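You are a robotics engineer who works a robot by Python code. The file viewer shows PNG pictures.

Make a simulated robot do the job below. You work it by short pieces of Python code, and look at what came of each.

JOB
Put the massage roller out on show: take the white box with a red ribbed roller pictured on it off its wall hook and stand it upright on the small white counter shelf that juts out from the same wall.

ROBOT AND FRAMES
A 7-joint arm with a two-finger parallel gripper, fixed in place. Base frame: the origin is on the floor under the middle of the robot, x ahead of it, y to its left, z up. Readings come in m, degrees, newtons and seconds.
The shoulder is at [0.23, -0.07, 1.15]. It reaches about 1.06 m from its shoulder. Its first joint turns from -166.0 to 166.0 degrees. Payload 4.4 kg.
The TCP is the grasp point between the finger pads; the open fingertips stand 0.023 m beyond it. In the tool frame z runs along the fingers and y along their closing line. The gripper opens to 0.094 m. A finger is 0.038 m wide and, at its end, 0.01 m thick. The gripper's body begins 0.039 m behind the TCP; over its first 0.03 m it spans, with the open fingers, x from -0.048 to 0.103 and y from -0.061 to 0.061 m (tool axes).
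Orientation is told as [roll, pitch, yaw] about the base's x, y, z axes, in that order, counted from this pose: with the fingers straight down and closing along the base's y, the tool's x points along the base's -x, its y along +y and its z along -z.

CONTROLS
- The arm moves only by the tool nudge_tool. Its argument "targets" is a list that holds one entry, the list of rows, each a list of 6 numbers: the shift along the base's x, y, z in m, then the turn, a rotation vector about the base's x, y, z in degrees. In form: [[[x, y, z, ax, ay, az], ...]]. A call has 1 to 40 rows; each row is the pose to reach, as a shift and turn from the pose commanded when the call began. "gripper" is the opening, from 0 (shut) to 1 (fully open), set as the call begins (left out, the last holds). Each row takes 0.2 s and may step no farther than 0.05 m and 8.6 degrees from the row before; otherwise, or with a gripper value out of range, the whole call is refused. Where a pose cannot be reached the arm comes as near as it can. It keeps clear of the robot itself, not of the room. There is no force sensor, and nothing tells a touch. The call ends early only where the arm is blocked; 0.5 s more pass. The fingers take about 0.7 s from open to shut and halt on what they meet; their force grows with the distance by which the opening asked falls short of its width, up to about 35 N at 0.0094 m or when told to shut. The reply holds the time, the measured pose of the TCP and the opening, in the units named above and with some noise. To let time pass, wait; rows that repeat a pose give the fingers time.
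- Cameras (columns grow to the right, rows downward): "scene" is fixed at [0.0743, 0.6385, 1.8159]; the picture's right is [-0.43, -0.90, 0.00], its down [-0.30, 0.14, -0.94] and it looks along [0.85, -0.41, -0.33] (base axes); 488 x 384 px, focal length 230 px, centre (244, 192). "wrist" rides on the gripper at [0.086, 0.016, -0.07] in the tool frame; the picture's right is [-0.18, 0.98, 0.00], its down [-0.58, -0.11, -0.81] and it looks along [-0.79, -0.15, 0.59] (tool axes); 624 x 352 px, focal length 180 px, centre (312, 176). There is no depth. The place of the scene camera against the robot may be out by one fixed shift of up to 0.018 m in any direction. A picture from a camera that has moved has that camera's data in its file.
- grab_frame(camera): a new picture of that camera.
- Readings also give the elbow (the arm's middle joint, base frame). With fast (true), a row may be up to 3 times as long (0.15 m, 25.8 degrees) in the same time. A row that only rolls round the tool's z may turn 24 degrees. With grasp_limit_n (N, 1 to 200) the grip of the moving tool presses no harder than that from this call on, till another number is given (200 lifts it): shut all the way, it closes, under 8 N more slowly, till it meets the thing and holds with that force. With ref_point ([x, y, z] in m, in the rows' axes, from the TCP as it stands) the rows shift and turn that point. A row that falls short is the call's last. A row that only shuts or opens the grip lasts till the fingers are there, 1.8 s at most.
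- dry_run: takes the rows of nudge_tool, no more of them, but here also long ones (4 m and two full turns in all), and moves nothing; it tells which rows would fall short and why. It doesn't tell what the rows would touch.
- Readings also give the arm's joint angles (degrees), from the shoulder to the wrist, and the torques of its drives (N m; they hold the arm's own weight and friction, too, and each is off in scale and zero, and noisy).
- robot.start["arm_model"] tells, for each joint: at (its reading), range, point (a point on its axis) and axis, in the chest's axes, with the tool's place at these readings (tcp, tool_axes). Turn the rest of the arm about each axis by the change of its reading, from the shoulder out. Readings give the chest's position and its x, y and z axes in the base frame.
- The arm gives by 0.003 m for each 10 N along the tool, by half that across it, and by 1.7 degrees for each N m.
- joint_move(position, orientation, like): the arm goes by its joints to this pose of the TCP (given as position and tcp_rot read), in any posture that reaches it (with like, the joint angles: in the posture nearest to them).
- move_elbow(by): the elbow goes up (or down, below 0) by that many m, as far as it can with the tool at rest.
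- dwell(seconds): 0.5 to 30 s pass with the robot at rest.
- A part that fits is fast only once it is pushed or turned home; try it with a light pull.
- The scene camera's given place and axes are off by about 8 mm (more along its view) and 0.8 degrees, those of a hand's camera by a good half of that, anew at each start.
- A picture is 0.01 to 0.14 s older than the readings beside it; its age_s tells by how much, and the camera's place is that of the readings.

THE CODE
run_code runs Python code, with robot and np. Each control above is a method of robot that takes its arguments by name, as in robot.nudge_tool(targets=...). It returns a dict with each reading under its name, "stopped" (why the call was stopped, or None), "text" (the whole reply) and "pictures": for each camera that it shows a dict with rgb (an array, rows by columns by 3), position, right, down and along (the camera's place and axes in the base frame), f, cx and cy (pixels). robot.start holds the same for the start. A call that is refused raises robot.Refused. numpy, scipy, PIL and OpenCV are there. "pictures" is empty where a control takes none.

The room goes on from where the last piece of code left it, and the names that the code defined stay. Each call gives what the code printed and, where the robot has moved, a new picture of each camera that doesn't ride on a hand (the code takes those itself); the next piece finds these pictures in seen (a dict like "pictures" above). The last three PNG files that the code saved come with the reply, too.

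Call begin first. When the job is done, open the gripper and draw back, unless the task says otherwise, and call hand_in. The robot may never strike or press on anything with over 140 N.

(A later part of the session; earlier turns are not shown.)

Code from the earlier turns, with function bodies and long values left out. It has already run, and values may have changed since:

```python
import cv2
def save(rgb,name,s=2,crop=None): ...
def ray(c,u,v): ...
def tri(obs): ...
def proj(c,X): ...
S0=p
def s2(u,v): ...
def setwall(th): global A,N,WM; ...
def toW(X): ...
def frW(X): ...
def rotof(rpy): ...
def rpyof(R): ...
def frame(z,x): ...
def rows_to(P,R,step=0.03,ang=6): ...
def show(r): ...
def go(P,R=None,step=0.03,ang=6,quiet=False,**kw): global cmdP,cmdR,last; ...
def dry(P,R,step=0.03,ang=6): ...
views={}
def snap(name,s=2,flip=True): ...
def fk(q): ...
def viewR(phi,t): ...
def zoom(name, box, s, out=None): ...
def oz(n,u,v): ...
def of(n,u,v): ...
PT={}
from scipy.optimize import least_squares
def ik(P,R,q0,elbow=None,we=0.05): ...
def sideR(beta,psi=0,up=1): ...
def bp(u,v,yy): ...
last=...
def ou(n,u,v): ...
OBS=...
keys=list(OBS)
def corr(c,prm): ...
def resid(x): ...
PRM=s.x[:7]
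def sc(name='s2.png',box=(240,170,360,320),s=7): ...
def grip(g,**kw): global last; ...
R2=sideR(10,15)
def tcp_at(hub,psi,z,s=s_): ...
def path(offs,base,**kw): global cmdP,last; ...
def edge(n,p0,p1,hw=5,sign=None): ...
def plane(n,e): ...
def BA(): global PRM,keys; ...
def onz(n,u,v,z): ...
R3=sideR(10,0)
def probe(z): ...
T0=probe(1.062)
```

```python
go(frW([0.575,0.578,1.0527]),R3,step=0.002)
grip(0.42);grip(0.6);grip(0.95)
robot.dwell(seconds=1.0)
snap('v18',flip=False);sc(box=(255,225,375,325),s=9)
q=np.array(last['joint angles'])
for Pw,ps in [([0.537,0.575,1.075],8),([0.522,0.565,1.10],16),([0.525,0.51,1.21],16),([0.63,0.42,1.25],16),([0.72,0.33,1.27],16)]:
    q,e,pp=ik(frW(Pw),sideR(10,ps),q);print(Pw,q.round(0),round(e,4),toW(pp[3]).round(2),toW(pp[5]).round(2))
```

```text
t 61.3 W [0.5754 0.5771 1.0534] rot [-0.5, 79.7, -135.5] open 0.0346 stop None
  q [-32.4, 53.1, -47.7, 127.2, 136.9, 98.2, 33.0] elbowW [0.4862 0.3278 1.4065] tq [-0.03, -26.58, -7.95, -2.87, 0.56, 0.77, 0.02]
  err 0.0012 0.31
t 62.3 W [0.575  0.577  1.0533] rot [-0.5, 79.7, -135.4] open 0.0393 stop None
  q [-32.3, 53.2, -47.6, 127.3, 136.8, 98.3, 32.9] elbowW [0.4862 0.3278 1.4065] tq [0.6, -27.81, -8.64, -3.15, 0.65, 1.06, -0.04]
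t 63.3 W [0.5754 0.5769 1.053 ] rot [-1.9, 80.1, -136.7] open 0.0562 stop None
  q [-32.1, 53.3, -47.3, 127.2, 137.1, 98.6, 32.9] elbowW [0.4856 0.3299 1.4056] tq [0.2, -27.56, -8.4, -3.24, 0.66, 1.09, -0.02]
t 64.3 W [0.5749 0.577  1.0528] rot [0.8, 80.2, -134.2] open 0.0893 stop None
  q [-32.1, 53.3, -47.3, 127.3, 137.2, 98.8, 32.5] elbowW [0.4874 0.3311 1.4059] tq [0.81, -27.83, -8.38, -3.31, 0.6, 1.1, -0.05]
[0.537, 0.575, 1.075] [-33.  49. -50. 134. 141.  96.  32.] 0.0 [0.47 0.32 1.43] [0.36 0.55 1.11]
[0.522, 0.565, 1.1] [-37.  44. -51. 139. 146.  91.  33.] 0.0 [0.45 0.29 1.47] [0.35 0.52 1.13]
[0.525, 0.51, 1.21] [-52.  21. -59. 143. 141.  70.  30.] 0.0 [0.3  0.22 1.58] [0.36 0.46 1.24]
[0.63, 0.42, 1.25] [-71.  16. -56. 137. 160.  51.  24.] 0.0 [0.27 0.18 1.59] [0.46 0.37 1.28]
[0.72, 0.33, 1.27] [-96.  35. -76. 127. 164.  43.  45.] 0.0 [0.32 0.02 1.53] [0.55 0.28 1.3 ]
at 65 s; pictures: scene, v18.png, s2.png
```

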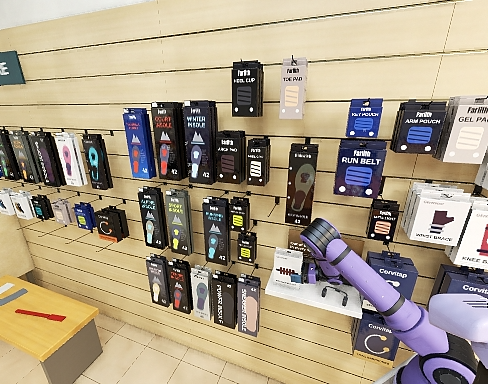

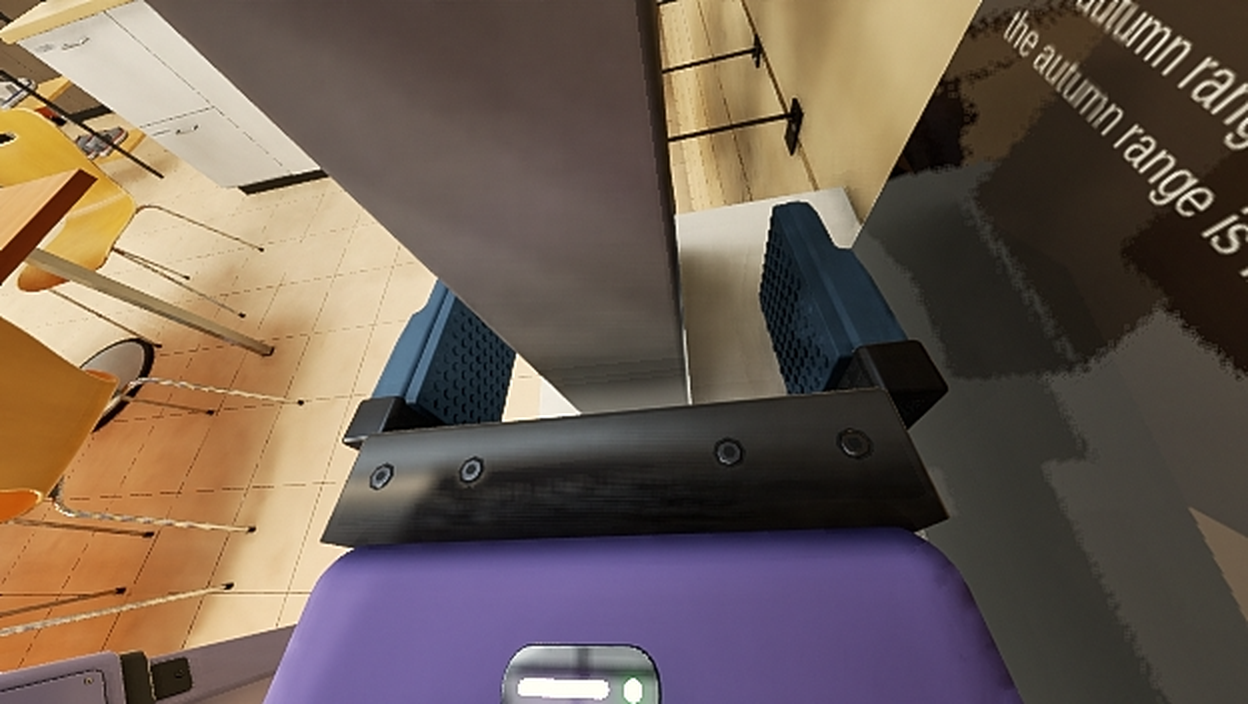

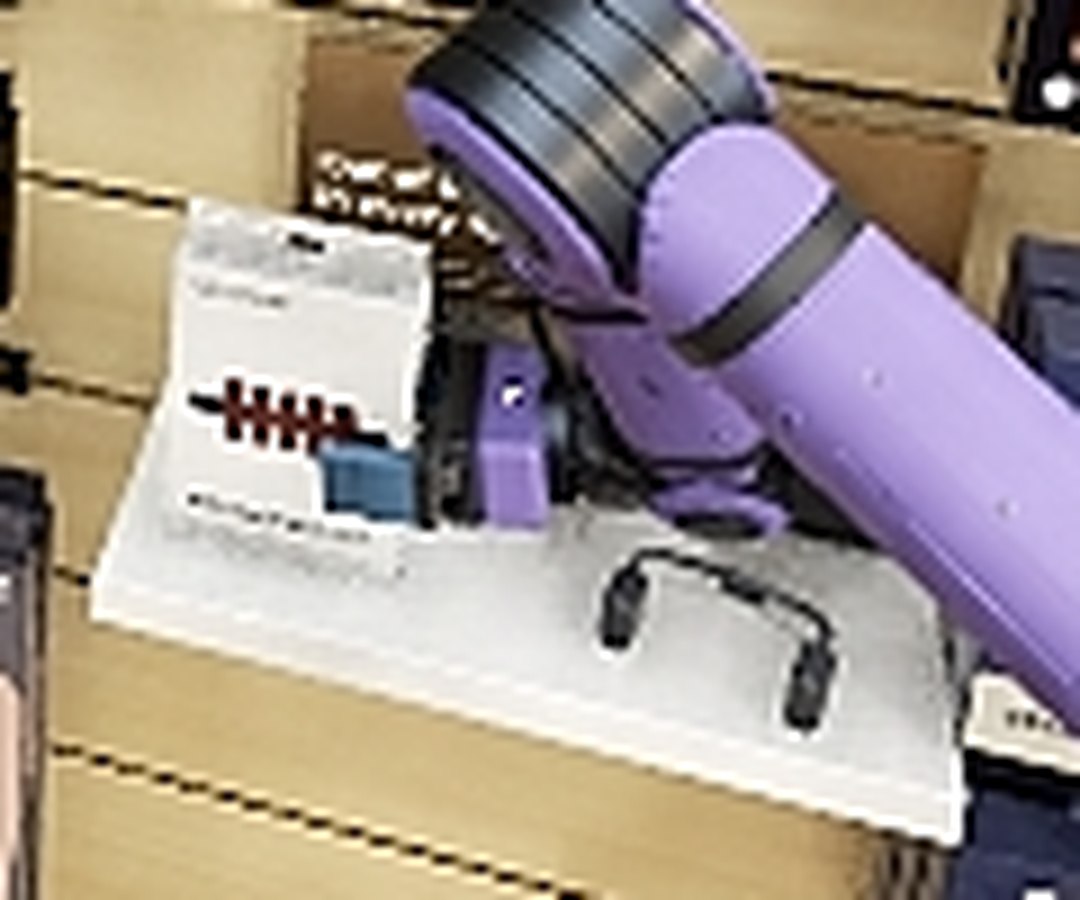

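```python
go(frW([0.537,0.574,1.078]),sideR(10,8),step=0.008,ang=2,gripper=1.0)
go(frW([0.517,0.564,1.11]),sideR(10,16),step=0.008,ang=2)
go(frW([0.517,0.55,1.20]),sideR(10,16),step=0.015)
snap('v19',flip=False);sc(box=(255,195,405,325),s=7);
```

```text
t 66.9 W [0.537 0.572 1.078] rot [-0.5, 80.0, -143.5] open 0.0938 stop None
  q [-33.7, 48.5, -49.8, 134.4, 140.4, 96.1, 32.4] elbowW [0.4643 0.314  1.4398] tq [0.74, -25.57, -8.14, -3.42, 0.62, 0.95, 0.02]
  err 0.002 0.09
t 68.3 W [0.517  0.5631 1.1104] rot [-1.6, 79.8, -152.6] open 0.0938 stop None
  q [-37.9, 42.3, -52.8, 139.9, 145.0, 89.9, 33.0] elbowW [0.4375 0.2856 1.4784] tq [0.7, -22.08, -7.11, -3.71, 0.54, 1.1, -0.01]
  err 0.0009 0.35
t 70.1 W [0.5174 0.5492 1.2002] rot [-1.6, 79.8, -152.5] open 0.0938 stop None
  q [-47.5, 27.5, -61.9, 140.2, 137.6, 76.1, 35.7] elbowW [0.3479 0.2411 1.5544] tq [1.0, -16.85, -5.42, -6.64, 0.73, 1.1, -0.09]
  err 0.0009 0.35
at 70 s; pictures: scene, v19.png, s2.png
```

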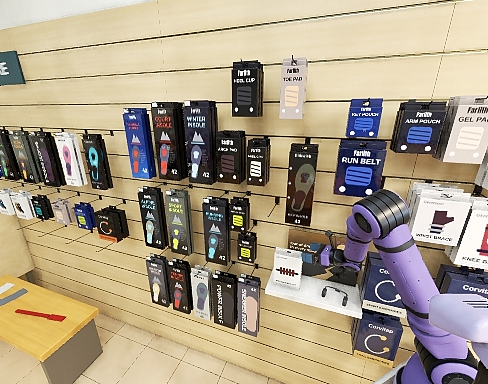

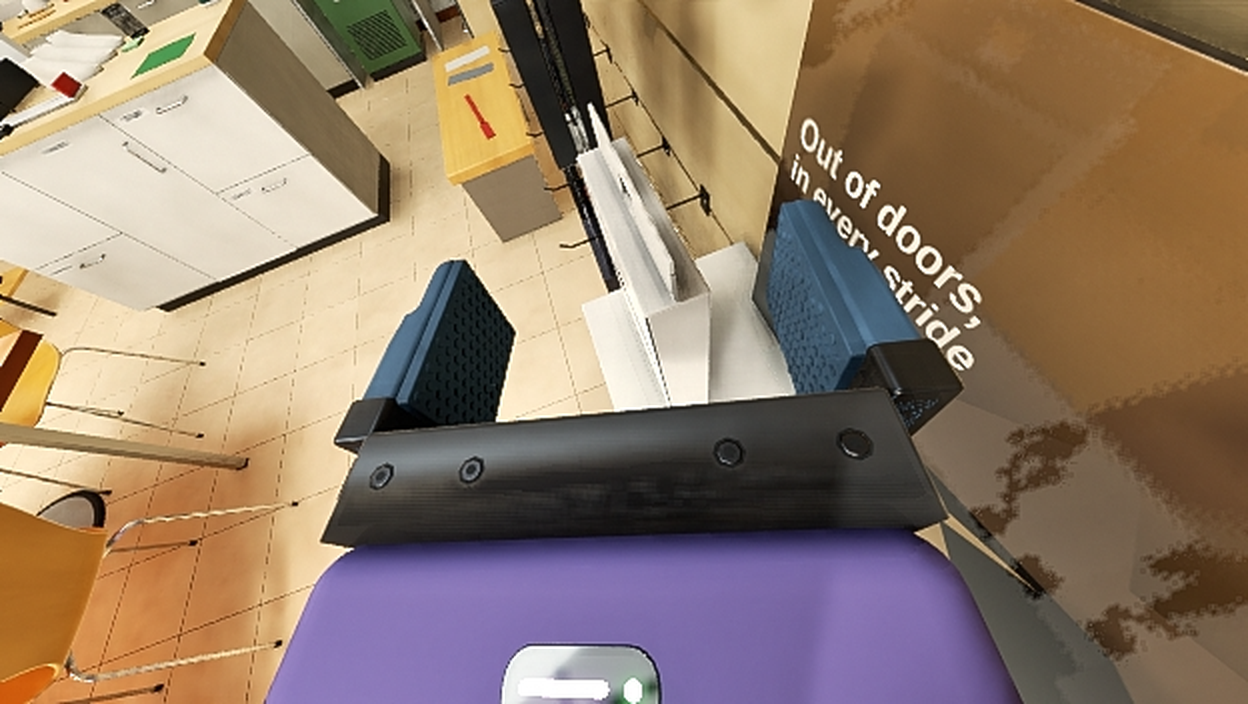

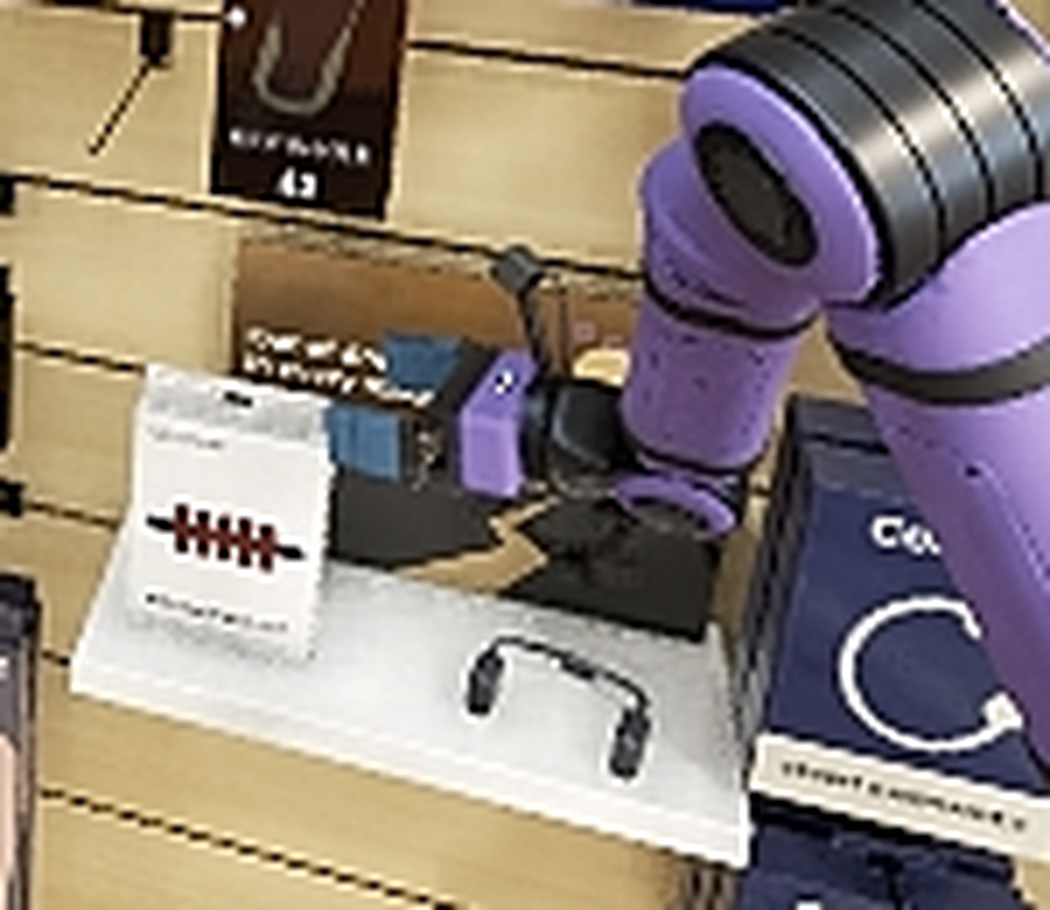

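```python
go(frW([0.525,0.49,1.235]),sideR(10,16),step=0.012)
go(frW([0.62,0.40,1.26]),sideR(10,12),step=0.02)
go(frW([0.74,0.30,1.30]),sideR(10,3),step=0.02)
r=robot.dwell(seconds=3);show(r)
c=robot.grab_frame(camera='scene')['pictures']['scene']
save(c['rgb'],'end.png',3)
d=np.abs(cv2.GaussianBlur(c['rgb'].astype(np.float32),(3,3),0)-cv2.GaussianBlur(S0['rgb'].astype(np.float32),(3,3),0)).max(2)
save(np.clip(d*3,0,255),'diff.png',2)
snap('v20',flip=False)
```

```text
t 71.6 W [0.5252 0.4896 1.2349] rot [0.5, 80.1, -150.6] open 0.0938 stop None
  q [-63.1, 15.3, -67.1, 144.3, 142.0, 63.5, 29.5] elbowW [0.256  0.2047 1.5951] tq [0.84, -10.73, -4.02, -7.46, 0.41, 1.07, -0.07]
  err 0.0005 0.16
t 73.4 W [0.6216 0.4002 1.2596] rot [-0.6, 79.6, -147.8] open 0.0938 stop None
  q [-78.2, 13.6, -62.7, 138.2, 155.9, 50.1, 25.5] elbowW [0.2391 0.1724 1.5955] tq [0.95, -11.93, -3.86, -8.28, 0.27, 1.25, -0.1]
  err 0.0017 0.46
t 75.7 W [0.7396 0.2988 1.2996] rot [0.4, 80.1, -137.7] open 0.0938 stop None
  q [-82.9, 19.4, -55.6, 123.5, 156.6, 41.0, 31.9] elbowW [0.2733 0.13   1.5789] tq [0.59, -17.59, -5.31, -9.58, 0.32, 1.19, -0.07]
  err 0.0014 0.15
t 78.7 W [0.7397 0.2988 1.2993] rot [0.3, 80.1, -137.7] open 0.0938 stop None
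  q [-82.8, 19.4, -55.5, 123.5, 156.6, 41.1, 31.9] elbowW [0.2749 0.1289 1.5837] tq [0.84, -17.31, -5.03, -9.87, 0.4, 1.1, -0.08]
at 79 s; pictures: scene, end.png, diff.png, v20.png
```

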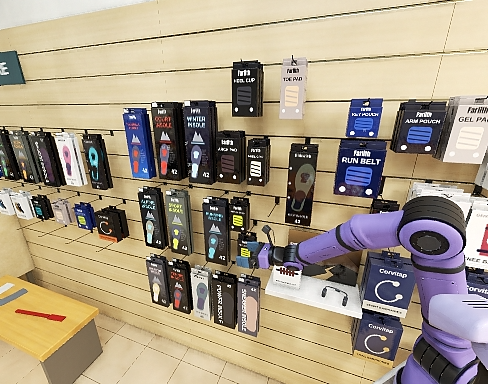

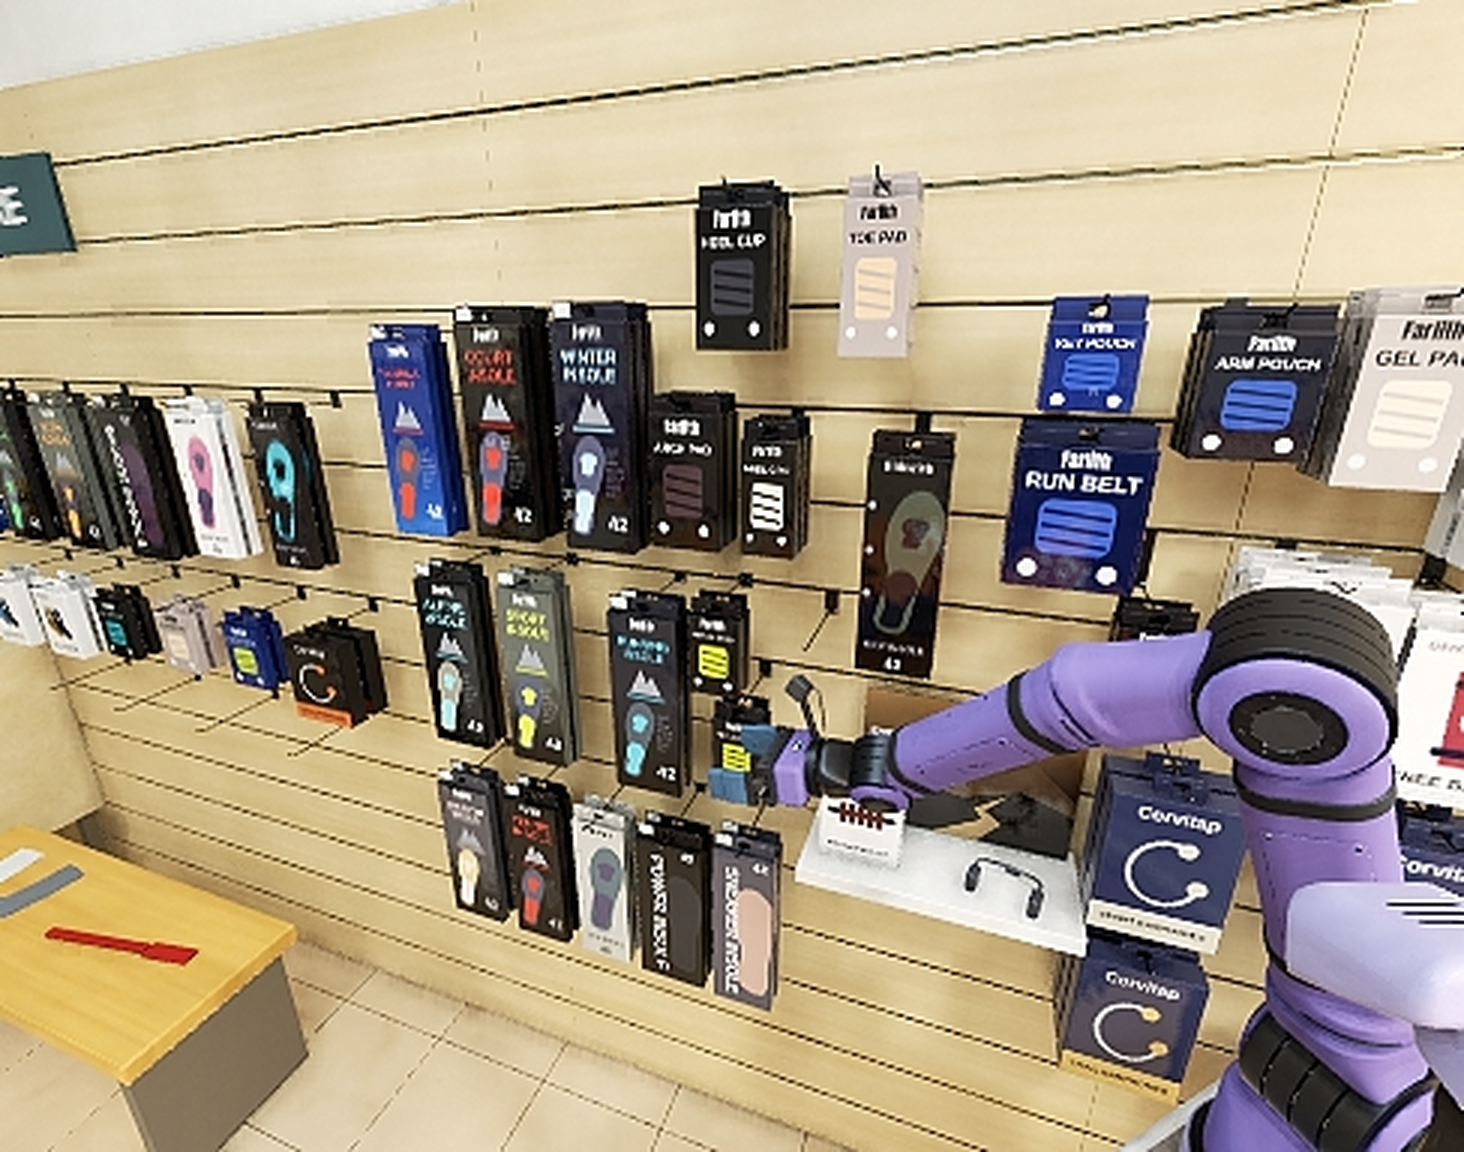

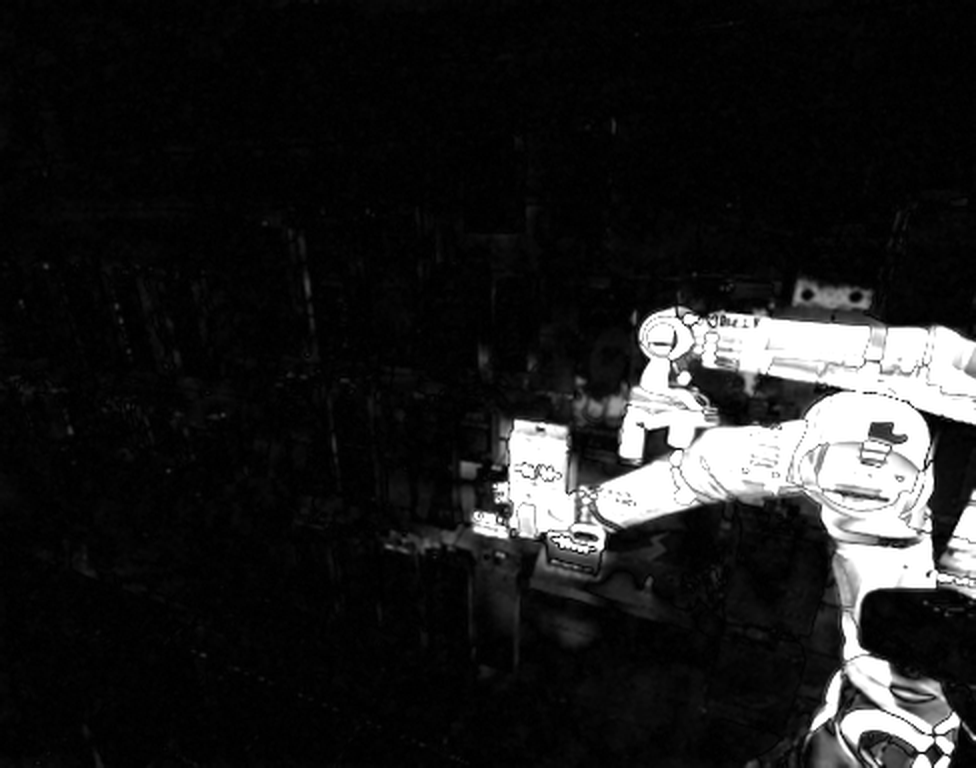

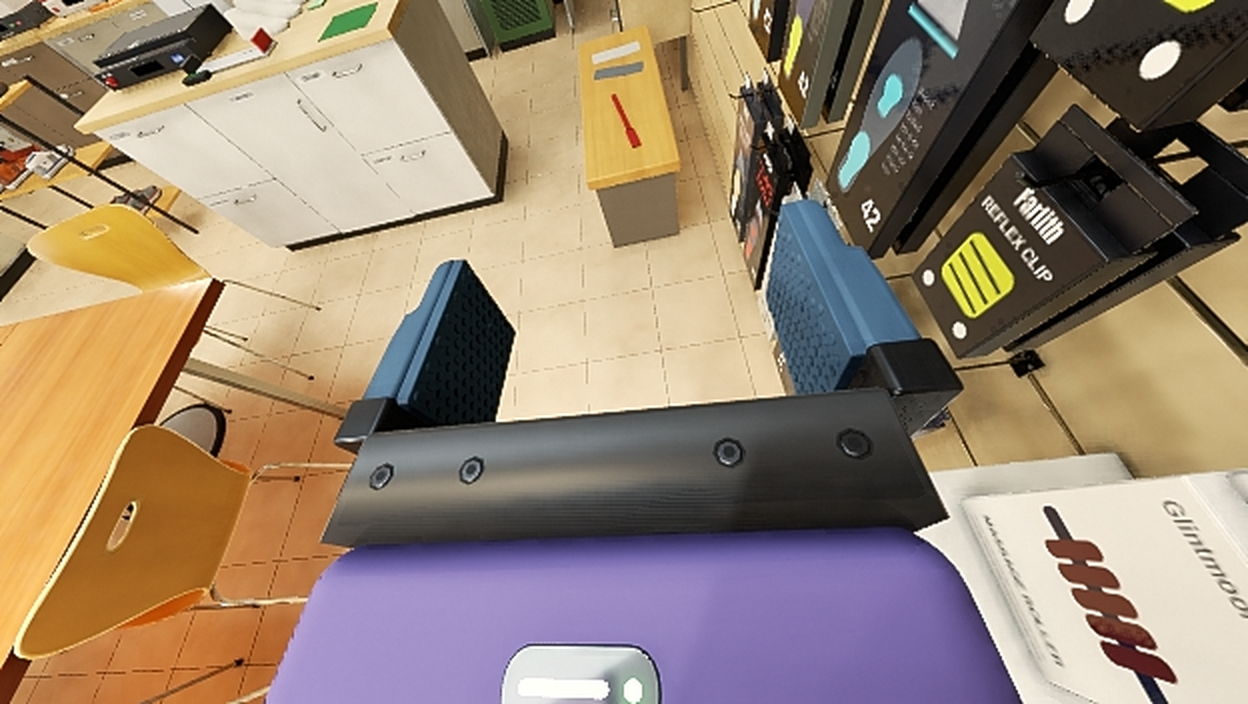

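Request:
hand_in()

```text
Handed in.
```

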